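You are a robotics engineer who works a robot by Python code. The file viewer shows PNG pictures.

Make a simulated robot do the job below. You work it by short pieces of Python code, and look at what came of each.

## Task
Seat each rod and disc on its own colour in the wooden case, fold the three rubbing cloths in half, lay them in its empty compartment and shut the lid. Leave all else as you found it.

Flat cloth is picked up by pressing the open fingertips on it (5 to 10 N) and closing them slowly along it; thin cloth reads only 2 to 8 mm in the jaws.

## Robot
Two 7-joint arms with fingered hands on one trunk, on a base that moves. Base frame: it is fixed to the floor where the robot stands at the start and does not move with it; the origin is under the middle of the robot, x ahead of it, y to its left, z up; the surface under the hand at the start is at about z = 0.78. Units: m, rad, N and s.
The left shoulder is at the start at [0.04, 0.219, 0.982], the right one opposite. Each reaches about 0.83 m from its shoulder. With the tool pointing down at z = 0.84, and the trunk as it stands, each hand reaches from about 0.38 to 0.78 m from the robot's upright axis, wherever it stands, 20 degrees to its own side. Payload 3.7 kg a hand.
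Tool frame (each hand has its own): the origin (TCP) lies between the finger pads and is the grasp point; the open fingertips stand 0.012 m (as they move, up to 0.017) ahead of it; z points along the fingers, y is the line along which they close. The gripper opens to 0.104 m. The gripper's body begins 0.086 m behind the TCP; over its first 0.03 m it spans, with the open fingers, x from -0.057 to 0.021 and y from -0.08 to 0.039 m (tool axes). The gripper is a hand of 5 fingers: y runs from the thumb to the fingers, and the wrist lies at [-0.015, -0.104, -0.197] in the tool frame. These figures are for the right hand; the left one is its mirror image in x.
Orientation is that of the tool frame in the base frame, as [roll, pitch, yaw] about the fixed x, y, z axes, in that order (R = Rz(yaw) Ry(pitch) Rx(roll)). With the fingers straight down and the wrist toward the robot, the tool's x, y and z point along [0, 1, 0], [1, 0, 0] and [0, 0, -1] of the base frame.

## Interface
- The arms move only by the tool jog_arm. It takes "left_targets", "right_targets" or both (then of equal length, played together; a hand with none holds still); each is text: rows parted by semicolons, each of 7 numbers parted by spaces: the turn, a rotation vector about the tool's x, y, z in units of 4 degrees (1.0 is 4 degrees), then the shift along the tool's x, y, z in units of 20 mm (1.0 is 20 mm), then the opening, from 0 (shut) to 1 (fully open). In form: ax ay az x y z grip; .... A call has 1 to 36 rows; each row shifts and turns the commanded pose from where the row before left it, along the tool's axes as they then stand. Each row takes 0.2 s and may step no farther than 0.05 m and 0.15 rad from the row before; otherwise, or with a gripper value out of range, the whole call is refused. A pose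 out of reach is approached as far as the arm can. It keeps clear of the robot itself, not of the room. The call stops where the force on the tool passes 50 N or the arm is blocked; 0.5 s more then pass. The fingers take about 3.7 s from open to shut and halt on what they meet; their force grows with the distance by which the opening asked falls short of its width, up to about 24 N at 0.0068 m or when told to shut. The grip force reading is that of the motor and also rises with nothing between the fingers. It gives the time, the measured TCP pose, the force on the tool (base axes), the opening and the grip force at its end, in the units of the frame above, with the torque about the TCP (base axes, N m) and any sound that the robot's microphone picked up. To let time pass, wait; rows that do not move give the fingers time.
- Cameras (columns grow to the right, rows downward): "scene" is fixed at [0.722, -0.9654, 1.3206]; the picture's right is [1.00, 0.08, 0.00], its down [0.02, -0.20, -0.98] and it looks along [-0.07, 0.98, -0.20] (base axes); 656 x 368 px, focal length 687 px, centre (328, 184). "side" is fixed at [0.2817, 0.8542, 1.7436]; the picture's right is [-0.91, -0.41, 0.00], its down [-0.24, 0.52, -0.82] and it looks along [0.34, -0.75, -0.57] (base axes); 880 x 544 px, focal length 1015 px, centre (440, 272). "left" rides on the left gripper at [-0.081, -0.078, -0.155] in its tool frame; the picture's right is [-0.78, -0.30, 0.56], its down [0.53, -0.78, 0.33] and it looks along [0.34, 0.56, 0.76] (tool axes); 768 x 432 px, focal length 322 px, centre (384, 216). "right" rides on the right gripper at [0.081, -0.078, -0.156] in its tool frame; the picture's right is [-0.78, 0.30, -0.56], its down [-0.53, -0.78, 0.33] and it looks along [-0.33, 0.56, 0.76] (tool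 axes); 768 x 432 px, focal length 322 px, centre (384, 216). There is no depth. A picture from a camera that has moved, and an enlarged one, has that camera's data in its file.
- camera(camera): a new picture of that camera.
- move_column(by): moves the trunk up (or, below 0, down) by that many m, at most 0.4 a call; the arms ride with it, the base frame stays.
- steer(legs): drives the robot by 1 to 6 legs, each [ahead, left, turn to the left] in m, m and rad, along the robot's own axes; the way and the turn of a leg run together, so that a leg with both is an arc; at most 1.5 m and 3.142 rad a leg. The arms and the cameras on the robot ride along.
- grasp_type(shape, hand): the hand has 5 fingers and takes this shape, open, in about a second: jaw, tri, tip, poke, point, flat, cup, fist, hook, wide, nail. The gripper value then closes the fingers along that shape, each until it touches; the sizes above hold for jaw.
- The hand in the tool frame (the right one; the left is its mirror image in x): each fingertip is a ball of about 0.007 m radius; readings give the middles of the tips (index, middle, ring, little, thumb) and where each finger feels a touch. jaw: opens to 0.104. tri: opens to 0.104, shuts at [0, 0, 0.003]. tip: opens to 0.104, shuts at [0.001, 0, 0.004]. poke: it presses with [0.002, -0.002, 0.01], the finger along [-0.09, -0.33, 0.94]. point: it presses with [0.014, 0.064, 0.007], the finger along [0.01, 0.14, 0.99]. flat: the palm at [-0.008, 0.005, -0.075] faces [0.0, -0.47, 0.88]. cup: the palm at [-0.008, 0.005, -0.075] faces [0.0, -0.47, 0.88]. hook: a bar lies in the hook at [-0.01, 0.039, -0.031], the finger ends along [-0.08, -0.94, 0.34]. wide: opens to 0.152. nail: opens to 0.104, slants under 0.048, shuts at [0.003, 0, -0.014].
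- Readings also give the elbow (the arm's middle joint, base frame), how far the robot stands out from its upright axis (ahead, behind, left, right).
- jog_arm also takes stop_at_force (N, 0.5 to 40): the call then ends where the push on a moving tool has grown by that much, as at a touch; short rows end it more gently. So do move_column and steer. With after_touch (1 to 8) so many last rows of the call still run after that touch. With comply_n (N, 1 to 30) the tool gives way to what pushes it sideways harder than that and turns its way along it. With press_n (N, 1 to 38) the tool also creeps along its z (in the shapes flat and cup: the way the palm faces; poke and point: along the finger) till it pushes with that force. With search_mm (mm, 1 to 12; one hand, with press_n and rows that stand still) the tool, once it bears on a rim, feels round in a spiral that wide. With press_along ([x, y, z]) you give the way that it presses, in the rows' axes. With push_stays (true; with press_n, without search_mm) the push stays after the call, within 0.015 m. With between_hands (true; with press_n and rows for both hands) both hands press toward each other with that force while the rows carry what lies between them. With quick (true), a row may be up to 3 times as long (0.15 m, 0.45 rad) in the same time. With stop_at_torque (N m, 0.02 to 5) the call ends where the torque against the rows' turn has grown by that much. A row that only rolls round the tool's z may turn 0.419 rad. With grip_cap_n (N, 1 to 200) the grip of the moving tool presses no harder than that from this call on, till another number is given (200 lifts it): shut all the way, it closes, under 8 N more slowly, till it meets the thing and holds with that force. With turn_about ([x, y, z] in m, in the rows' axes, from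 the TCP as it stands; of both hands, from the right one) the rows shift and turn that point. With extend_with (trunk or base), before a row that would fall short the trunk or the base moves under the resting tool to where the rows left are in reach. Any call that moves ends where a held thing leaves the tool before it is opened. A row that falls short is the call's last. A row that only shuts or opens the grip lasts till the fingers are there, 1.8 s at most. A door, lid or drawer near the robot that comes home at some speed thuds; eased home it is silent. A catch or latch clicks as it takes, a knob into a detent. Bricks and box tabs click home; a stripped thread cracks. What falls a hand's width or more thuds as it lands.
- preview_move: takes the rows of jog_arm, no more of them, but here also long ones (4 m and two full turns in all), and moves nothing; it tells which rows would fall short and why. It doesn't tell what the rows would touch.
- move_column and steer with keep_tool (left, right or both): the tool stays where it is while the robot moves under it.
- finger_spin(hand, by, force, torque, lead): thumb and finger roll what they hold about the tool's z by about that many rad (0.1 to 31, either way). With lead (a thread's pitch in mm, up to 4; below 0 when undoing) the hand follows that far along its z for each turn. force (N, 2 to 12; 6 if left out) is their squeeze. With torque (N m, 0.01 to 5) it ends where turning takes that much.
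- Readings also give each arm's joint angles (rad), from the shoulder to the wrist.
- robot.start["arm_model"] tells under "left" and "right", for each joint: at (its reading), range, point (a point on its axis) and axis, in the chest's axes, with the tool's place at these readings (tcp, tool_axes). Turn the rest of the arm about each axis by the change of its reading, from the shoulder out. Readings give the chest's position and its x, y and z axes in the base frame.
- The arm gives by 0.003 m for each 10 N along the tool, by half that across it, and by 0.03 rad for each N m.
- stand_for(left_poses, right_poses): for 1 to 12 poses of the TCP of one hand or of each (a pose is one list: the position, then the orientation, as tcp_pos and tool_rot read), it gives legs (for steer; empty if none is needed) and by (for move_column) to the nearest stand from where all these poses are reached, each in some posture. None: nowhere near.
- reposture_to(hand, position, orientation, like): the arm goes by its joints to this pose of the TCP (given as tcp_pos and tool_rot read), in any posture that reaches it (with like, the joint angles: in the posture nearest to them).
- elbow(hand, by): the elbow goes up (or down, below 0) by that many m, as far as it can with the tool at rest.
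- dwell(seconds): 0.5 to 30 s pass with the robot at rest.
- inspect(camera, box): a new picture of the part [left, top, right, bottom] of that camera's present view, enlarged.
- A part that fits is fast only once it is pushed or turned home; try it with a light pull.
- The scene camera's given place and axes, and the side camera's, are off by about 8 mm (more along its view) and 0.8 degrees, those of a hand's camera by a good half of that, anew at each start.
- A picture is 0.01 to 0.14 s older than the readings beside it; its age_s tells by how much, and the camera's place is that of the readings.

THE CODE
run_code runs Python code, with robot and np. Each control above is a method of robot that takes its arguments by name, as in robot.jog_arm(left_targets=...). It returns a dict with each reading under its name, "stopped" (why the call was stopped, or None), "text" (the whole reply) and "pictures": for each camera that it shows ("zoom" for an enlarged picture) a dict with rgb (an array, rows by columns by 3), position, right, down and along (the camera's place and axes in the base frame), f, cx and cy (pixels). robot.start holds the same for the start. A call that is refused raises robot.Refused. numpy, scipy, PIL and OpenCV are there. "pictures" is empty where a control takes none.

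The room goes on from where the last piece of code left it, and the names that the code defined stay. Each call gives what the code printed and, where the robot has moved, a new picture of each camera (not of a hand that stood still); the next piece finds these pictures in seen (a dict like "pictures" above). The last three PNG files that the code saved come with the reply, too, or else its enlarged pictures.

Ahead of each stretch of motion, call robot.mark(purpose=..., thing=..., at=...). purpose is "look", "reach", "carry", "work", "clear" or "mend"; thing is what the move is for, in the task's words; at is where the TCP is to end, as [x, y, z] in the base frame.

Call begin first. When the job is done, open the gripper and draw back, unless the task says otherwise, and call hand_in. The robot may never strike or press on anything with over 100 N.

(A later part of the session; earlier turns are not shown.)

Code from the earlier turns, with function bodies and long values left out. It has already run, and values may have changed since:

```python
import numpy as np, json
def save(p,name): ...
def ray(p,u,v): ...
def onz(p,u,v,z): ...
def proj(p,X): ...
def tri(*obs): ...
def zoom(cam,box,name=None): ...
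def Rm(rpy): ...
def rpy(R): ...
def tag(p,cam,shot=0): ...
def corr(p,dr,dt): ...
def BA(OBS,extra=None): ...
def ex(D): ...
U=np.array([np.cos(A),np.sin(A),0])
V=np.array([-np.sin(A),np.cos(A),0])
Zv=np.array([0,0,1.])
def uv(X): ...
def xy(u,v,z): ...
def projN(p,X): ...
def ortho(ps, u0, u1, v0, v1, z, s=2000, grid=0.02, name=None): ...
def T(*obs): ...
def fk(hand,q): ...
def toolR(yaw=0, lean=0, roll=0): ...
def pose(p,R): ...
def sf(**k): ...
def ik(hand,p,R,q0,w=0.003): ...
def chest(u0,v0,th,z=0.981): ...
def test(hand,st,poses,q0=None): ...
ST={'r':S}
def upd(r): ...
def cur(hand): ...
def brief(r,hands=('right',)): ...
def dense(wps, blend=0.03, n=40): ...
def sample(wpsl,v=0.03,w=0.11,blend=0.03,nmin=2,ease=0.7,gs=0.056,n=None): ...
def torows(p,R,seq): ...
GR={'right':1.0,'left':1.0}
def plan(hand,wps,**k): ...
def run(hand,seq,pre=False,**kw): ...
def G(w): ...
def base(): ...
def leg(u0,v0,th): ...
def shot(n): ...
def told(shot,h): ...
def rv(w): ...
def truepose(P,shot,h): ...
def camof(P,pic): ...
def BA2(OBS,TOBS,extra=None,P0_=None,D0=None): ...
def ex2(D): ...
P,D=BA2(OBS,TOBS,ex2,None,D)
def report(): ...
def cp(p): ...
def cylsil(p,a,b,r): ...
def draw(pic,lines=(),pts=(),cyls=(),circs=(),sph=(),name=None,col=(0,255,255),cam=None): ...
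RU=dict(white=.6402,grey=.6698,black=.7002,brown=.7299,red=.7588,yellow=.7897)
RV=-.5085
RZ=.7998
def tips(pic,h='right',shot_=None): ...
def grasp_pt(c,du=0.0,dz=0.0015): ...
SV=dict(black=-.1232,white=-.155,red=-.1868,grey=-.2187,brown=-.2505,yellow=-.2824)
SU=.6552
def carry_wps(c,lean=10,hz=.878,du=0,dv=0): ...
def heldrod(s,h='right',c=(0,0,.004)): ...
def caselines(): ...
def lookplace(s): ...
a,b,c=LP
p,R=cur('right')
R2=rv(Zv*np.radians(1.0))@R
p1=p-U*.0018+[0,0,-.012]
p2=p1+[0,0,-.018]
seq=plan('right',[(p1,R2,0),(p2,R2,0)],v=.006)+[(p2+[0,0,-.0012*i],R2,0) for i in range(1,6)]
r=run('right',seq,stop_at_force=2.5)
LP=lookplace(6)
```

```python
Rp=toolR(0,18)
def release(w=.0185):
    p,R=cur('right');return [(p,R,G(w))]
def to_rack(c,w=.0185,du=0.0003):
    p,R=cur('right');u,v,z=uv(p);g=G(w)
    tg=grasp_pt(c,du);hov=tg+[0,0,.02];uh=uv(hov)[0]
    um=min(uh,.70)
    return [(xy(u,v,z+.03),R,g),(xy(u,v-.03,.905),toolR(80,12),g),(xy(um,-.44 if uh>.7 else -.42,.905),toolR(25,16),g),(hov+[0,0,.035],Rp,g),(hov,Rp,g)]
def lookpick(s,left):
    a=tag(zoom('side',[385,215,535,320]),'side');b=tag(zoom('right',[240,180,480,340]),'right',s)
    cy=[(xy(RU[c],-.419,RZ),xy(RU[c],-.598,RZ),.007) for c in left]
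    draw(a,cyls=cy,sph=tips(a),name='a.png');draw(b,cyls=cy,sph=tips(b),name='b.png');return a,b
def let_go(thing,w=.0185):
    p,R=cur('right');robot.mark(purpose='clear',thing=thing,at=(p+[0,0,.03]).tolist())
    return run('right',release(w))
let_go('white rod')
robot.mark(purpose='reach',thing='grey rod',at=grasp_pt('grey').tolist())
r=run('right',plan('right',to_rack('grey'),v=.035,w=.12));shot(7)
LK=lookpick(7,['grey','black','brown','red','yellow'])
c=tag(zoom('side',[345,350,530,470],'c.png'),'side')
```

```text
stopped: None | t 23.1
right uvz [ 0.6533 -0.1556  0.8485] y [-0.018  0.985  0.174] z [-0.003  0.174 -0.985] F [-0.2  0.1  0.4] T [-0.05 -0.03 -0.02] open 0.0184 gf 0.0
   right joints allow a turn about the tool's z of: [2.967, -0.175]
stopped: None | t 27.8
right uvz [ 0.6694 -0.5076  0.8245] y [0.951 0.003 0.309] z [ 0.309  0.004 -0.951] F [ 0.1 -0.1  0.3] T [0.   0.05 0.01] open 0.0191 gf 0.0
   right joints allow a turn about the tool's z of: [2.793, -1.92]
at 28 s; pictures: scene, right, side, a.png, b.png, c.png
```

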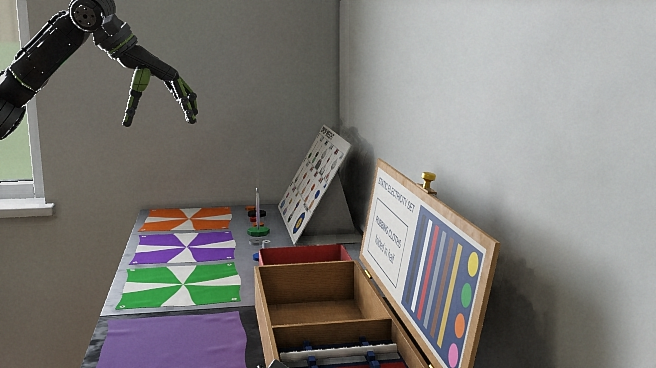

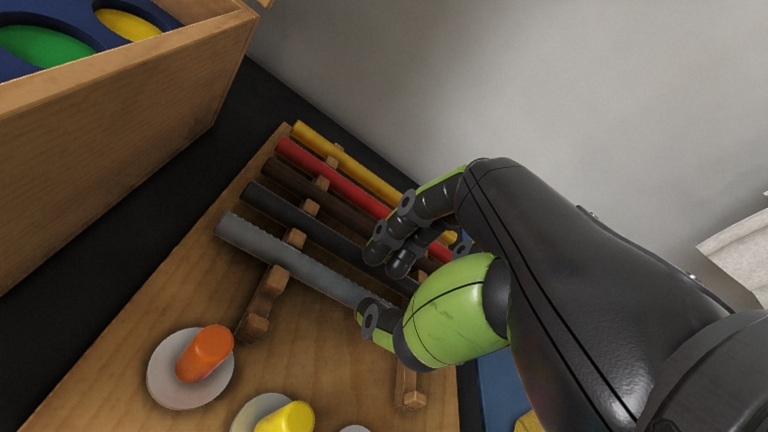

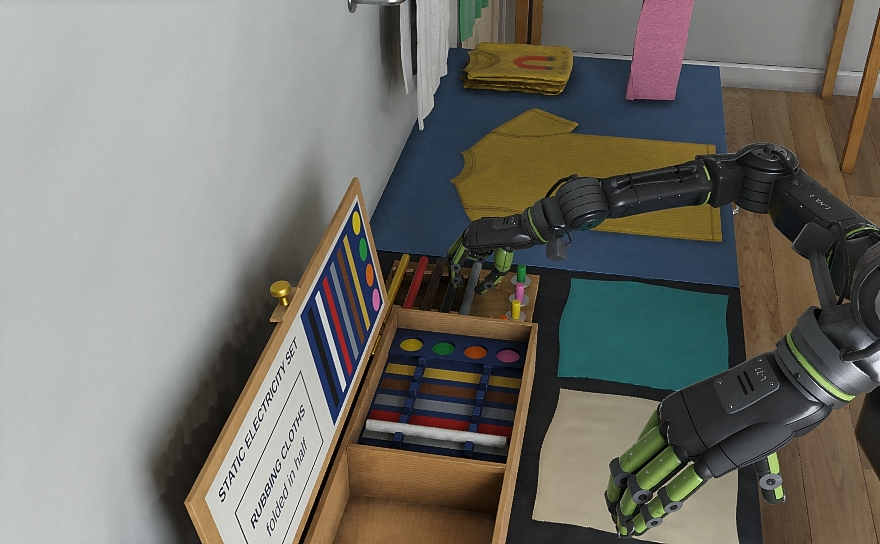

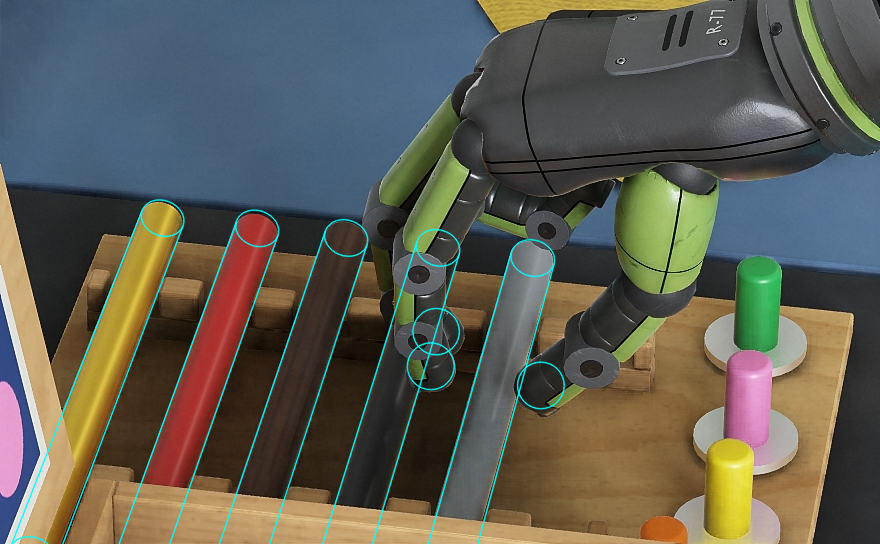

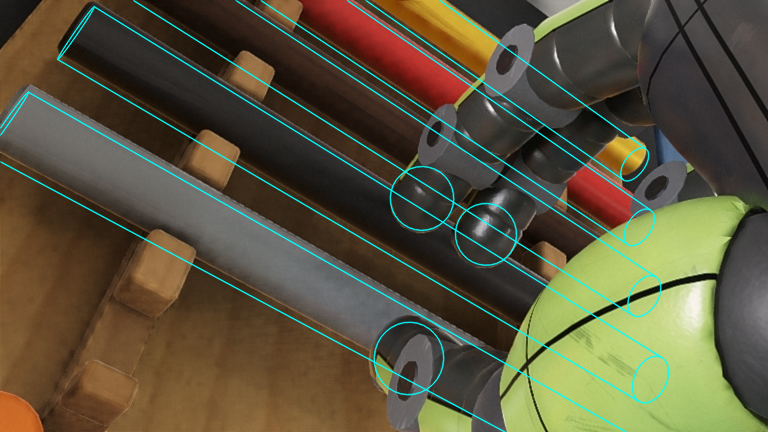

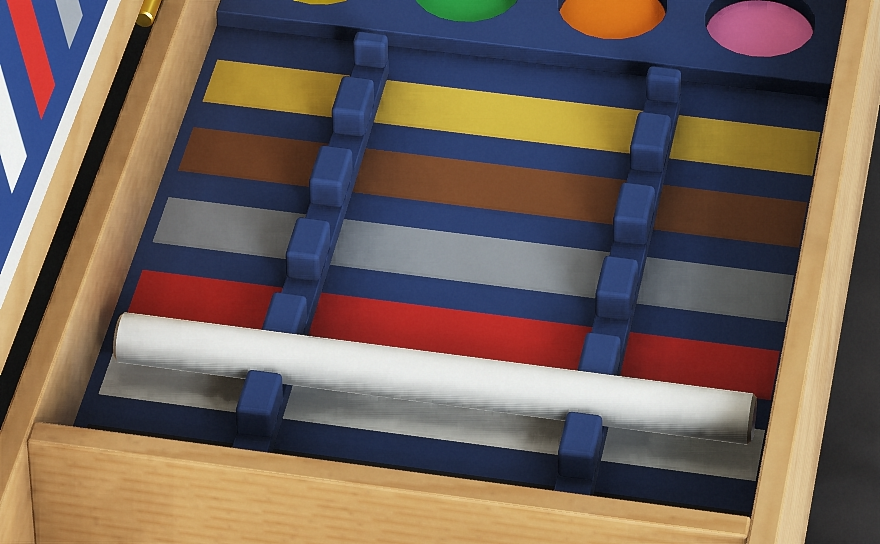

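```python
def pick(c,du=.0003,dz=.0017):
    tg=grasp_pt(c,du,dz)
    r=run('right',plan('right',[(tg,Rp,GR['right'])],v=.008),stop_at_force=5)
    if r['stopped']: return False
    p,R=cur('right');r=run('right',[(p,R,0.0)],grip_cap_n=12)
    return r['right_opening']>.008
def seat_pose(c,lean,h=0,du=0,dv=0,yaw=90.7):
    Rs=toolR(yaw,lean);return xy(.6535+du,SV[c]+dv,.8446+h)-Rs[:,2]*.004,Rs
def carry_wps(c,lean=10,hz=.033):
    p,R=cur('right');u,v,z=uv(p);hov,Rs=seat_pose(c,lean,hz)
    um=min(u,.675)
    return [(xy(u,v,z+.03),R,0),(xy((u+um)/2,v+.003,.885),toolR(8,17),0),(xy((um+SU)/2,max(-.41,(v+SV[c])/2-.03),.912),toolR(55,(17+lean)/2),0),(hov+[0,0,.022]-V*.008,Rs,0),(hov,Rs,0)]
def carry(c,lean,s,hz=.033):
    robot.mark(purpose='carry',thing=c+' rod',at=seat_pose(c,lean)[0].tolist())
    r=run('right',plan('right',carry_wps(c,lean,hz),v=.03,w=.12));shot(s)
    return r
if pick('grey'):
    carry('grey',10,8);LP=lookplace(8)
```

```text
stopped: None | t 29.0
right uvz [ 0.6685 -0.5093  0.8047] y [ 0.952 -0.007  0.308] z [ 0.308  0.003 -0.952] F [-0.   0.4  0.3] T [-0.04  0.03 -0.04] open 0.0191 gf 0.1
   right joints allow a turn about the tool's z of: [2.793, -0.349]
stopped: None | t 30.3
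right uvz [ 0.6686 -0.5094  0.8047] y [ 0.952 -0.007  0.308] z [ 0.308  0.003 -0.952] F [0.4 0.4 0.5] T [-0.05  0.05 -0.07] open 0.0084 gf 11.4
   right_touch: [[0.0088, 0.0063, 0.0039], [-0.0081, 0.0059, 0.0029], -, -, [-0.0004, -0.0076, 0.0038]]
   right joints allow a turn about the tool's z of: [2.793, -0.349]
stopped: None | t 35.1
right uvz [ 0.6535 -0.2186  0.8802] y [-0.008  0.985  0.171] z [-0.005  0.171 -0.985] F [ 0.1  0.2 -0.4] T [-0.03  0.02  0.01] open 0.0085 gf 11.8
   right_touch: [[0.0087, 0.0063, 0.0037], [-0.0085, 0.0062, 0.0024], -, -, [-0.0006, -0.0079, 0.0027]]
   right joints allow a turn about the tool's z of: [3.142, -0.175]
at 35 s; pictures: scene, right, side, a.png, b.png, c.png
```

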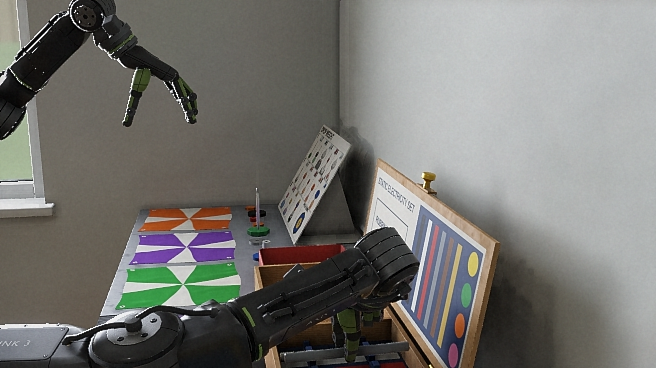

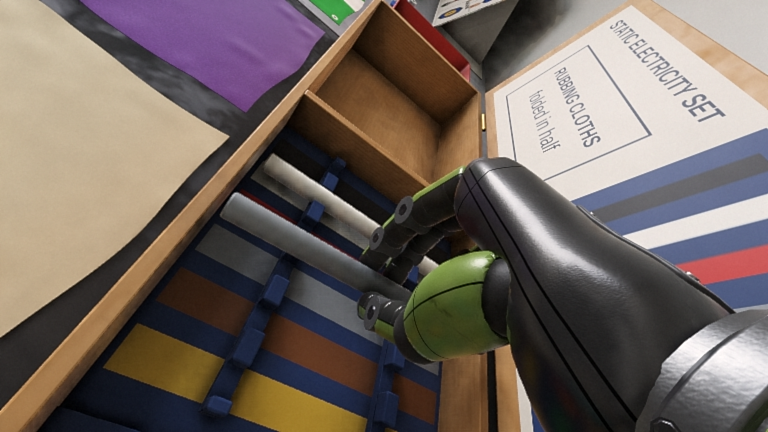

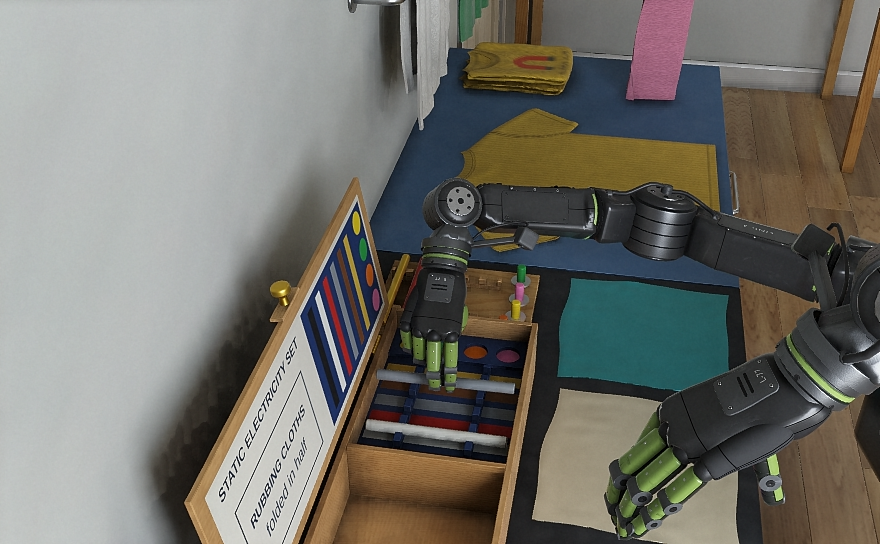

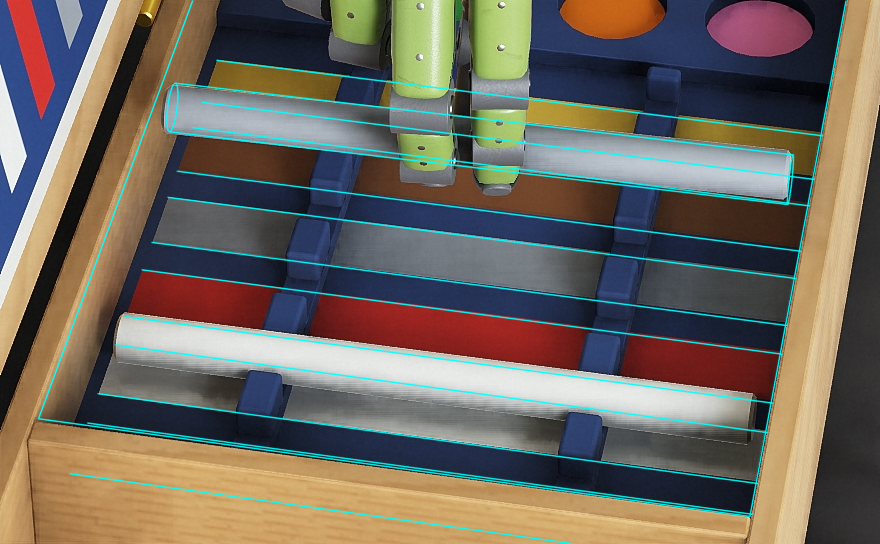

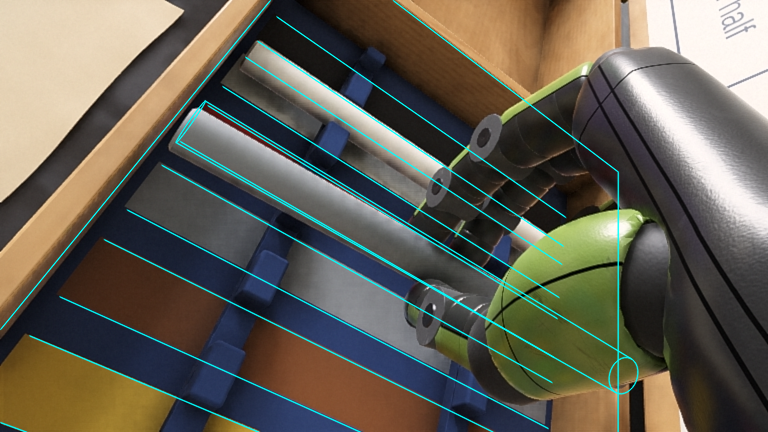

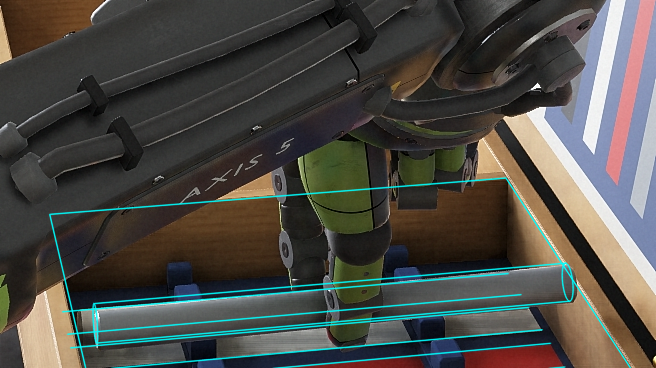

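```python
a,b,c=LP
def lower(cname,back,front,h=0.0,extra=.002,lean=None):
    back,front=np.array(back),np.array(front);m=(back+front)/2
    yaw=-np.arctan2(back[1]-front[1],back[0]-front[0]);pit=np.arctan2(back[2]-front[2],back[0]-front[0])
    d=np.array([.6545,SV[cname]-.0001,.8432+h])-m;print('shift',d.round(4),'yaw',np.degrees(yaw).round(2),'pitch',np.degrees(pit).round(2))
    p,R=cur('right');R2=rv(Zv*yaw)@rv(V*pit)@R
    p1=p+xy(d[0],d[1],-.01);p2=p+xy(*d)+[0,0,.003]
    n=int(np.ceil((.003+extra)/.0013))
    seq=plan('right',[(p1,R2,0),(p2,R2,0)],v=.006)+[(p2+[0,0,-(.003+extra)*i/n],R2,0) for i in range(1,n+1)]
    return run('right',seq,stop_at_force=2.5)
B=T((a,169,108),(c,570,283));F=T((a,790,175),(c,97,327));print(B,F)
r=lower('grey',B[0],F[0]);shot(9);LP=lookplace(9)
```

```text
(array([ 0.744 , -0.2171,  0.8755]), [0.0001, 0.0001]) (array([ 0.5643, -0.221 ,  0.8763]), [0.0, 0.0])
shift [ 0.0003  0.0003 -0.0327] yaw -1.24 pitch -0.26
stopped: stopped in row 10 (right hand): the force on the tool changed by as much as was asked; the commanded pose now lies on the row's line, as far along as the tool got | t 37.7
right uvz [ 0.6531 -0.2187  0.8484] y [0.007 0.986 0.169] z [ 0.003  0.169 -0.986] F [0.5 1.9 1.1] T [-0.08 -0.01 -0.03] open 0.0087 gf 11.7
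   right_touch: [[0.0094, 0.0062, 0.004], [-0.0089, 0.0064, 0.0037], -, -, [0.0, -0.0082, 0.0034]]
   right joints allow a turn about the tool's z of: [3.316, -0.349]
   stopped in row 10 (right hand): the force on the tool changed by as much as was asked; the commanded pose now lies on the row's line, as far along as the tool got
at 38 s; pictures: scene, right, side, a.png, b.png, c.png
```

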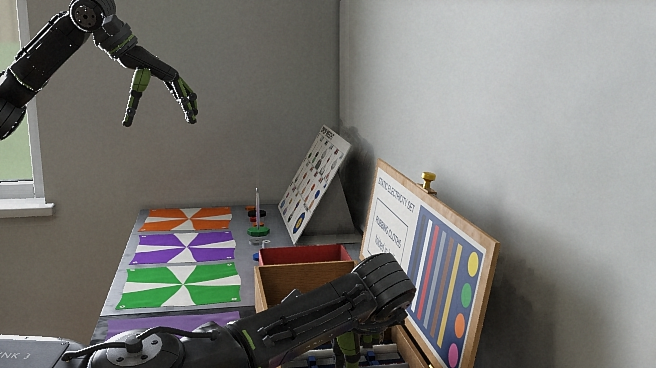

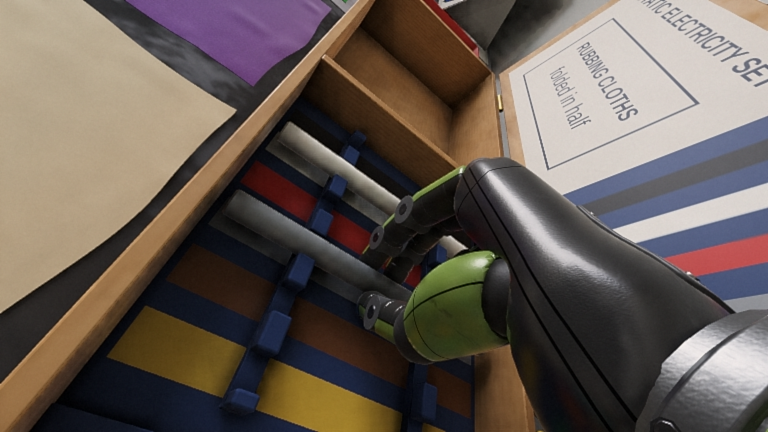

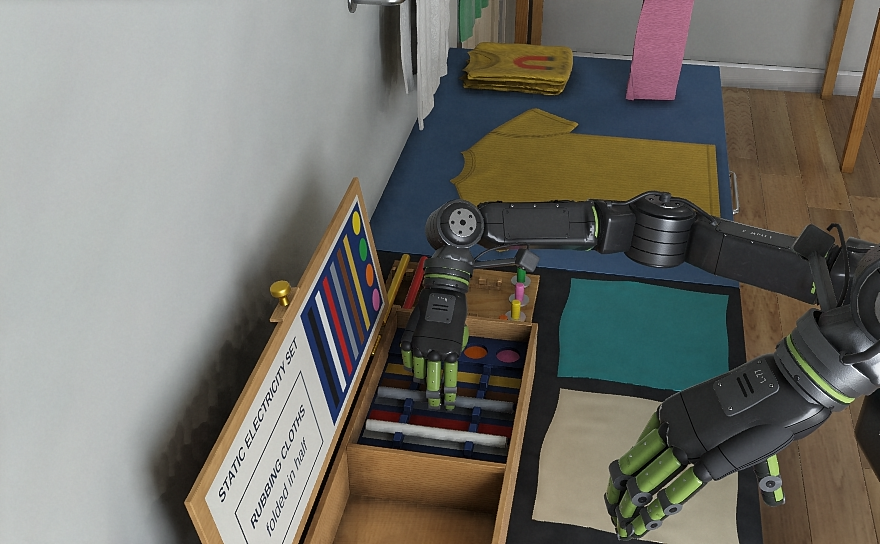

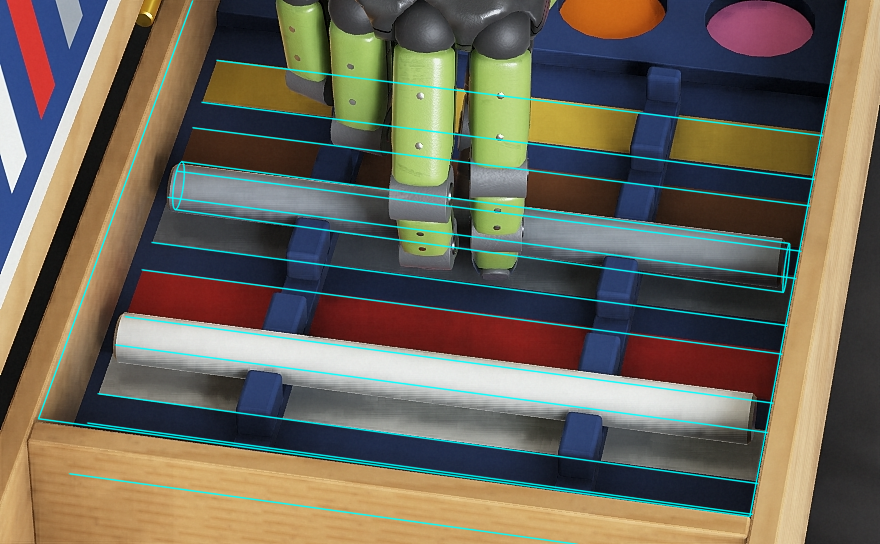

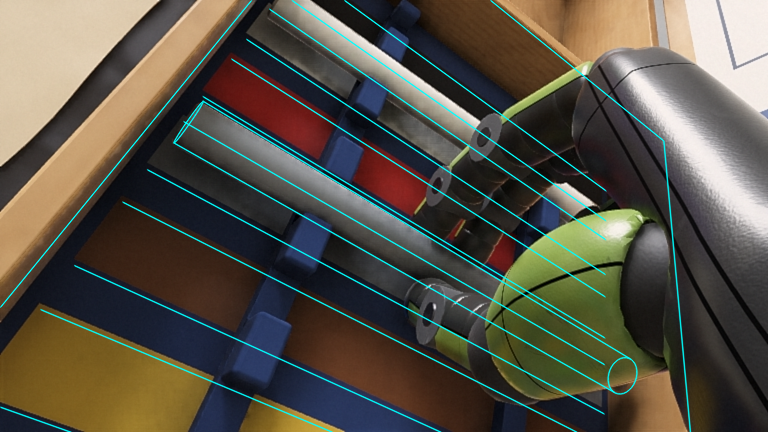

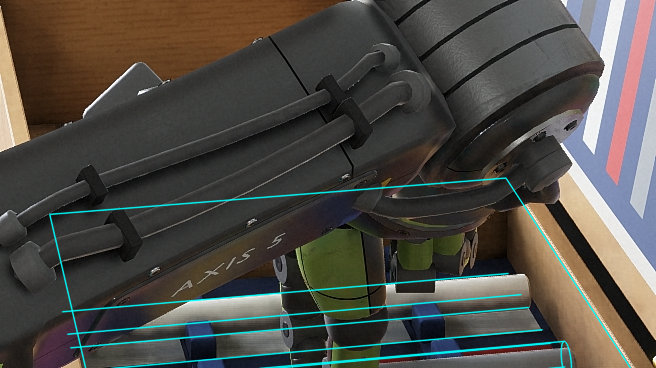

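```python
def grasp_pt(c,du=0.0,dz=0.0015): return xy(RU[c]+du,RV,RZ+dz)-Rp[:,2]*.0054
let_go('grey rod')
robot.mark(purpose='reach',thing='black rod',at=grasp_pt('black').tolist())
r=run('right',plan('right',to_rack('black'),v=.035,w=.12));shot(10)
LK=lookpick(10,['black','brown','red','yellow'])
c=tag(zoom('side',[345,350,530,470],'c.png'),'side')
```

```text
stopped: None | t 39.0
right uvz [ 0.6532 -0.2193  0.848 ] y [0.007 0.986 0.169] z [ 0.003  0.169 -0.986] F [ 0.2  0.6 -0.1] T [-0.05  0.03  0.02] open 0.0167 gf 0.0
   right joints allow a turn about the tool's z of: [3.316, -0.349]
stopped: None | t 43.6
right uvz [ 0.6992 -0.5077  0.8268] y [ 0.951 -0.     0.309] z [ 0.309  0.002 -0.951] F [-0.2  0.3 -0.3] T [-0.03 -0.05 -0.02] open 0.0172 gf 0.1
   right joints allow a turn about the tool's z of: [2.269, -1.571]
at 44 s; pictures: scene, right, side, a.png, b.png, c.png
```

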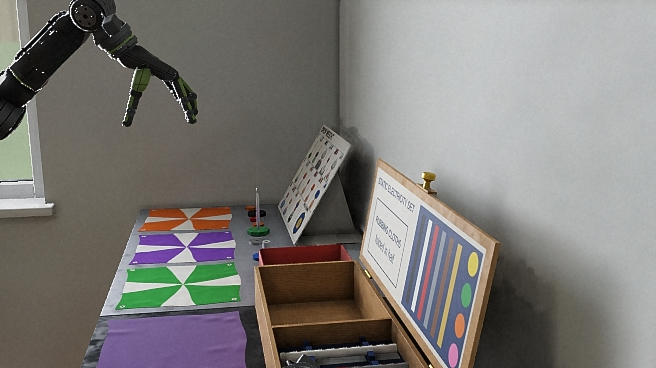

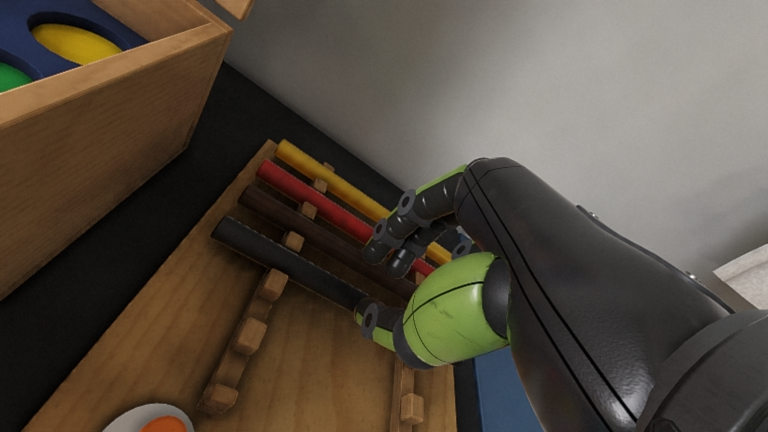

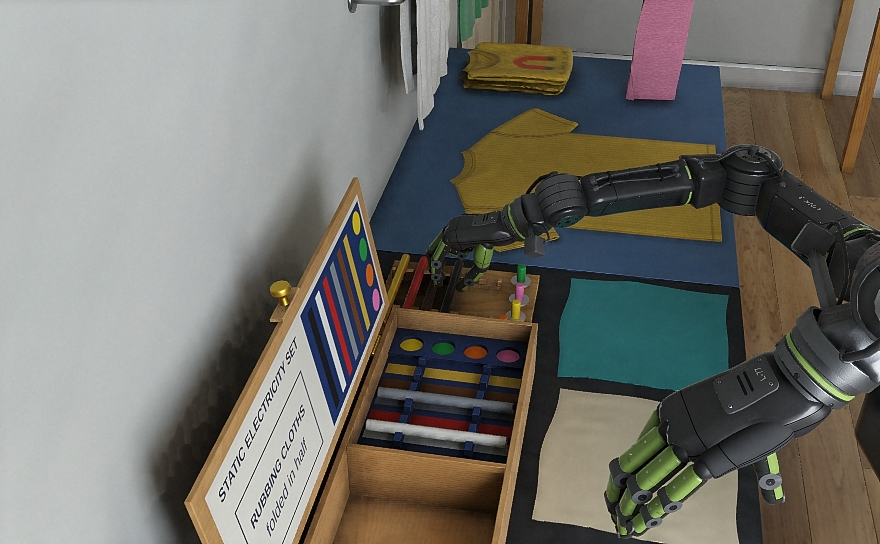

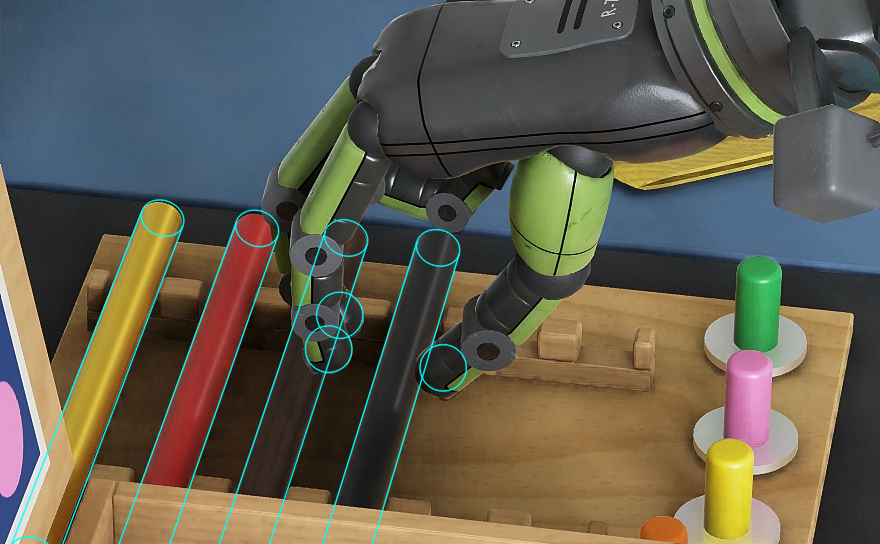

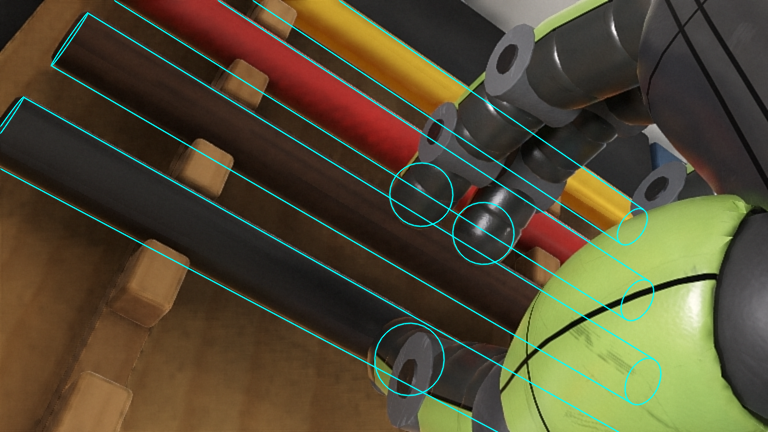

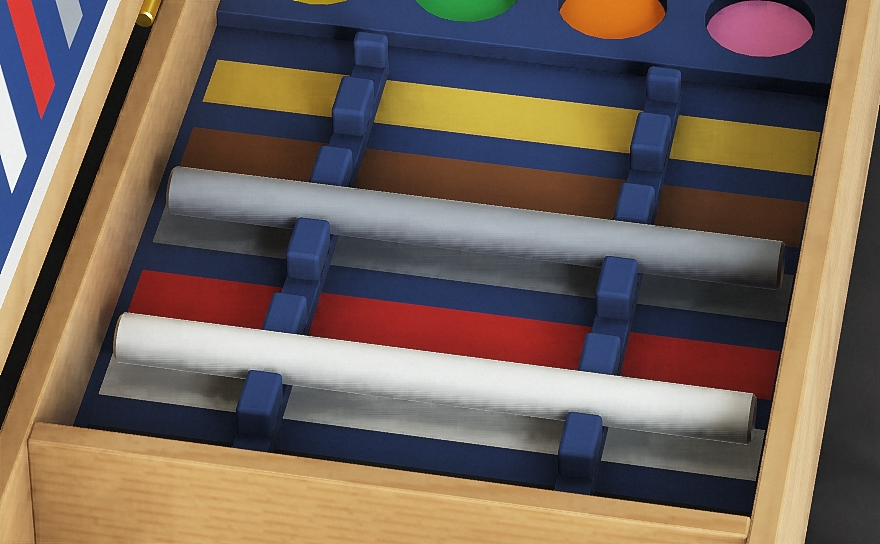

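```python
def seat_pose(c,lean,h=0,du=0,dv=0,yaw=90.0):
    Rs=toolR(yaw,lean);return xy(.6535+du,SV[c]+dv,.8446+h)-Rs[:,2]*.0055,Rs
def heldrod(s,h='right',c=(0,0,.0055)):
    p,R=truepose(P,s,h);m=p+R@np.array(c);return (m+R[:,0]*.0895,m-R[:,0]*.0895,.007)
if pick('black',du=-.0002):
    carry('black',21,11,hz=.036);LP=lookplace(11)
```

```text
stopped: None | t 44.9
right uvz [ 0.6985 -0.509   0.8068] y [ 0.951 -0.002  0.309] z [ 0.309  0.004 -0.951] F [0.1 0.2 0.1] T [-0.02  0.04 -0.02] open 0.0172 gf 0.0
   right joints allow a turn about the tool's z of: [2.269, -0.175]
stopped: None | t 46.2
right uvz [ 0.6984 -0.5089  0.8074] y [ 0.951 -0.002  0.309] z [ 0.309  0.004 -0.951] F [0.5 0.4 0.9] T [-0.05  0.   -0.07] open 0.007 gf 12.1
   right_touch: [[0.0085, 0.0064, 0.0056], [-0.0085, 0.0055, 0.0054], -, -, [0.001, -0.0072, 0.0053]]
   right joints allow a turn about the tool's z of: [2.269, -0.175]
at 46 s; pictures: scene, right, side
```

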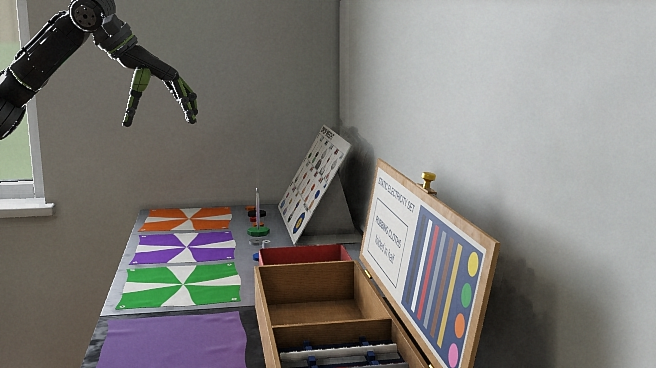

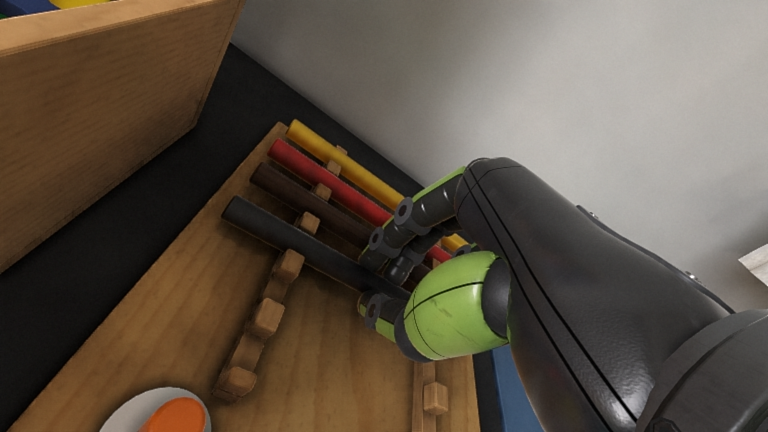

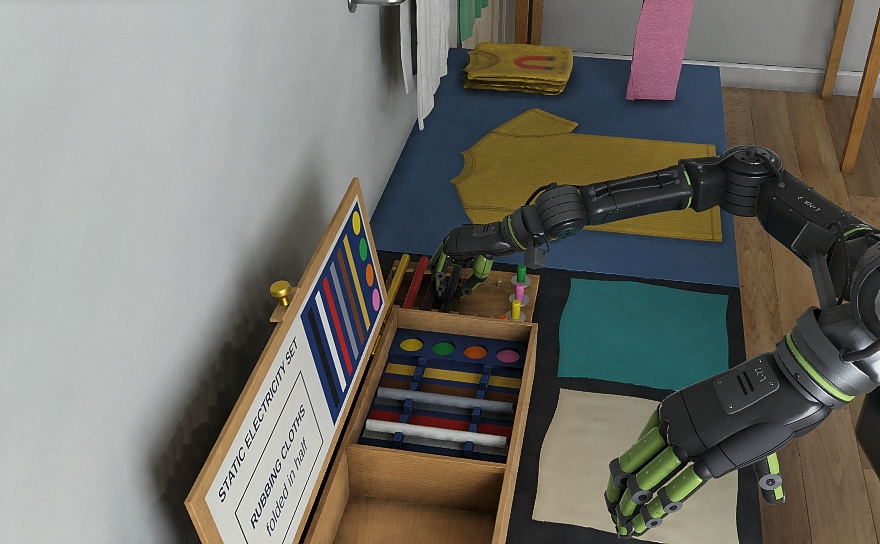

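```python
print(ST['r']['right_fingertips'])
def pick(c,du=.0003,dz=.0017):
    tg=grasp_pt(c,du,dz)
    r=run('right',plan('right',[(tg,Rp,GR['right'])],v=.008),stop_at_force=5)
    if r['stopped']: return False
    p,R=cur('right');r=run('right',[(p,R,0.0)],grip_cap_n=12)
    return r['right_opening']>.005
carry('black',21,11,hz=.036);LP=lookplace(11)
```

```text
[[0.0088, 0.0112, 0.0055], [-0.0085, 0.0109, 0.0039], [-0.0252, -0.0071, -0.0614], [-0.0355, -0.0081, -0.0672], [-0.0004, -0.0118, 0.0025]]
stopped: None | t 51.4
right uvz [ 0.6537 -0.1244  0.8828] y [0.005 0.936 0.352] z [ 0.002  0.352 -0.936] F [-0.   0.3 -0.6] T [-0.01  0.   -0.01] open 0.0069 gf 12.1
   right_touch: [[0.008, 0.0065, 0.0061], [-0.0092, 0.0061, 0.0052], -, -, [-0.0004, -0.0071, 0.0053]]
   right joints allow a turn about the tool's z of: [2.967, -0.175]
at 51 s; pictures: scene, right, side, a.png, b.png, c.png
```

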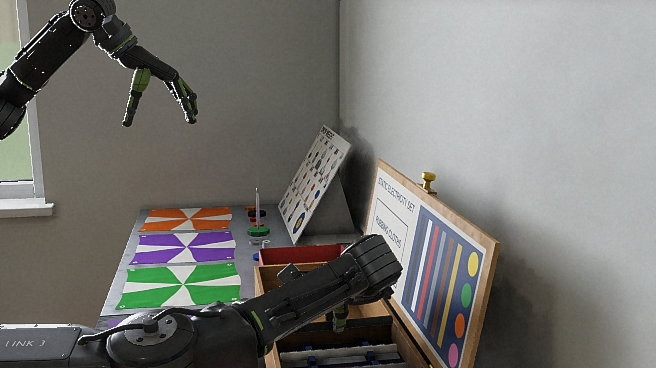

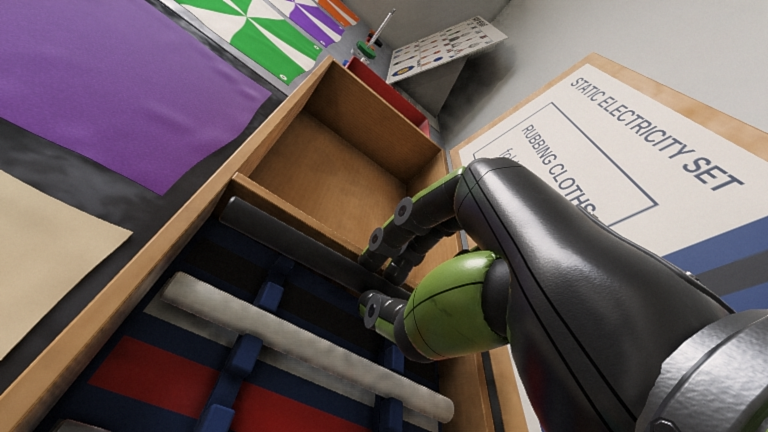

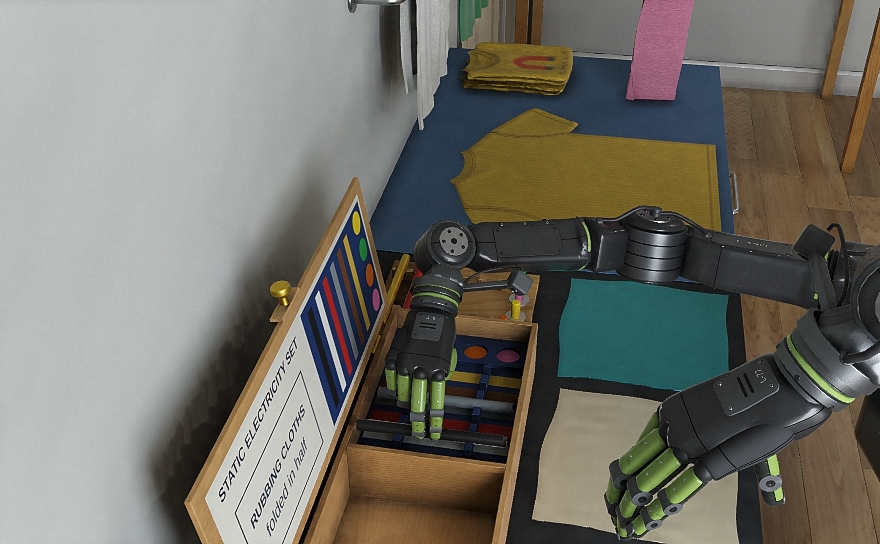

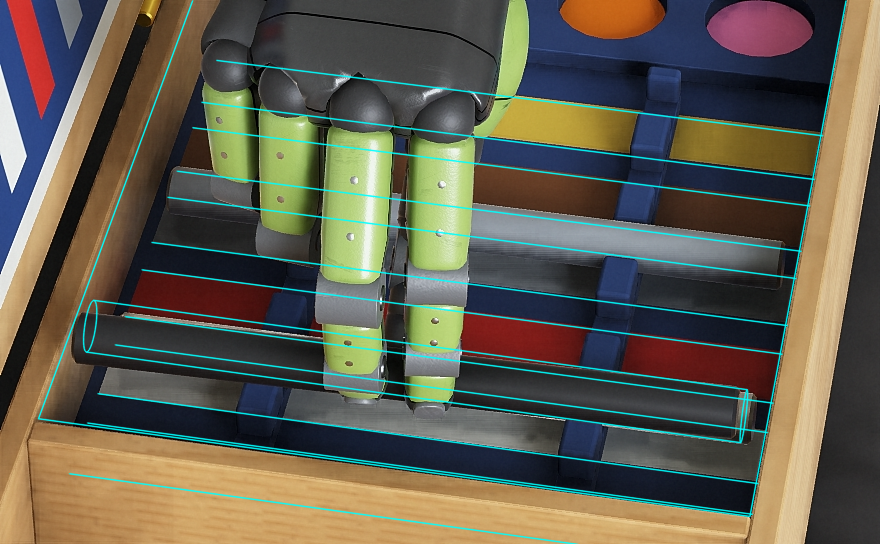

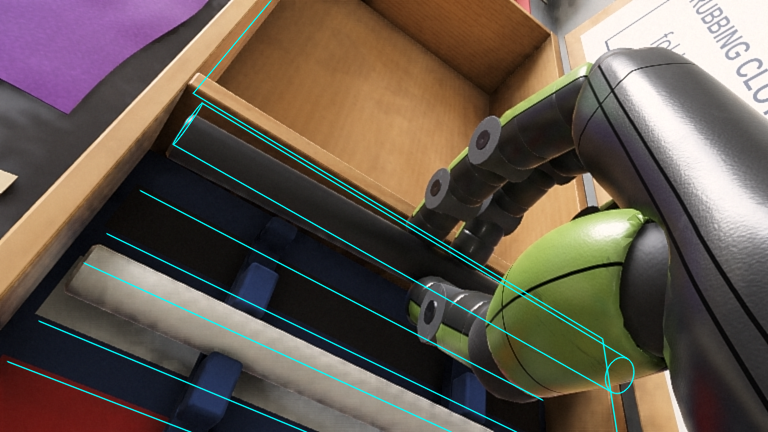

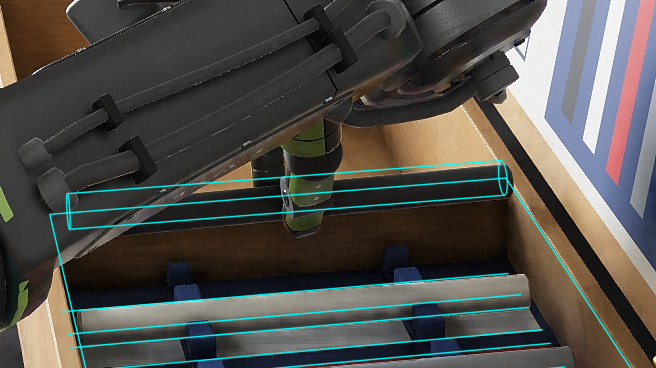

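```python
a,b,c=LP
B=T((a,79,337),(c,507,181));F=T((a,735,414),(b,181,136));print(B,F)
print([uv(x).round(4) for x in heldrod(11)[:2]])
im=a['rgb'].astype(float);save(np.clip(255*(im/255)**.5,0,255).astype(np.uint8),'a.png')
im=c['rgb'].astype(float);save(np.clip(255*(im/255)**.5,0,255).astype(np.uint8),'c.png')
```

```text
(array([ 0.7456, -0.1207,  0.8752]), [0.0002, 0.0002]) (array([ 0.5657, -0.125 ,  0.8752]), [0.0012, 0.0012])
[array([ 0.5642, -0.122 ,  0.8777]), array([ 0.7432, -0.1229,  0.8777])]
at 51 s; pictures: a.png, c.png
```

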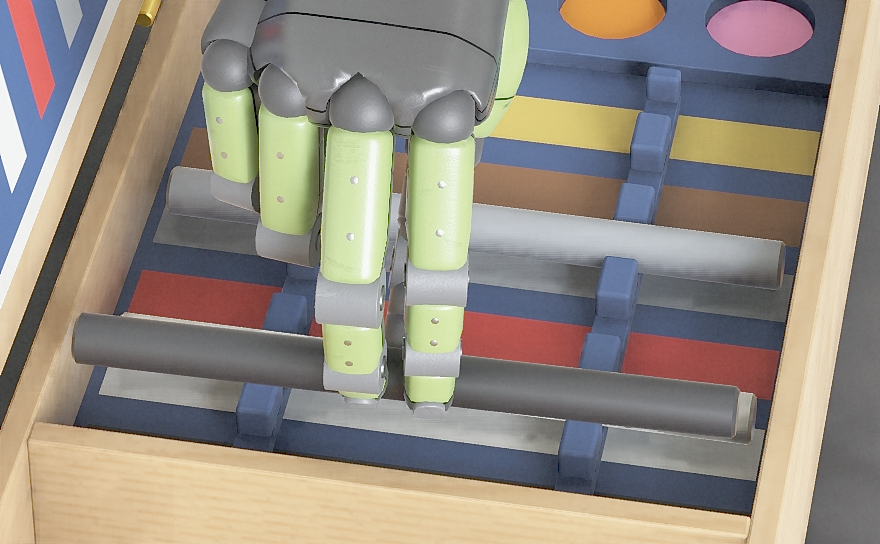

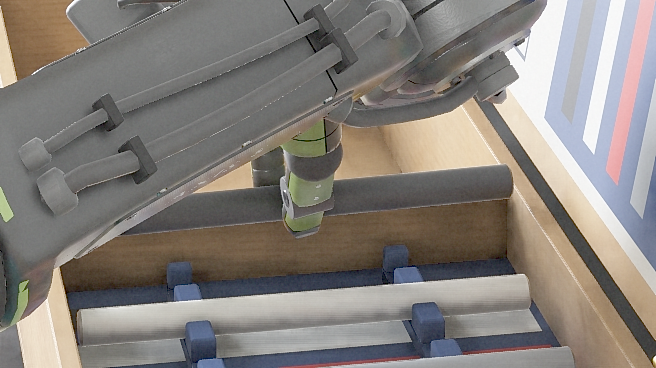

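```python
r=lower('black',B[0],[.566,-.1243,.8755],h=.011,extra=.011);shot(12);LP=lookplace(12)
a,b,c=LP
for x,n in((a,'a.png'),(b,'b.png'),(c,'c.png')): save(np.clip(255*(x['rgb']/255.)**.55,0,255).astype(np.uint8),n)
```

```text
shift [-0.0013 -0.0008 -0.0212] yaw -1.15 pitch -0.1
stopped: stopped in row 14 (right hand): the force on the tool changed by as much as was asked; the commanded pose now lies on the row's line, as far along as the tool got | t 54.7
right uvz [ 0.6521 -0.125   0.8551] y [0.02  0.935 0.354] z [ 0.004  0.354 -0.935] F [0.3 1.2 0.6] T [ 0.01  0.01 -0.06] open 0.0063 gf 12.4
   right_touch: [[0.0087, 0.0059, 0.006], [-0.0094, 0.0061, 0.0047], -, -, [0.0003, -0.0071, 0.0045]]
   right joints allow a turn about the tool's z of: [2.967, -0.349]
   stopped in row 14 (right hand): the force on the tool changed by as much as was asked; the commanded pose now lies on the row's line, as far along as the tool got
at 55 s; pictures: scene, right, side, a.png, b.png, c.png
```

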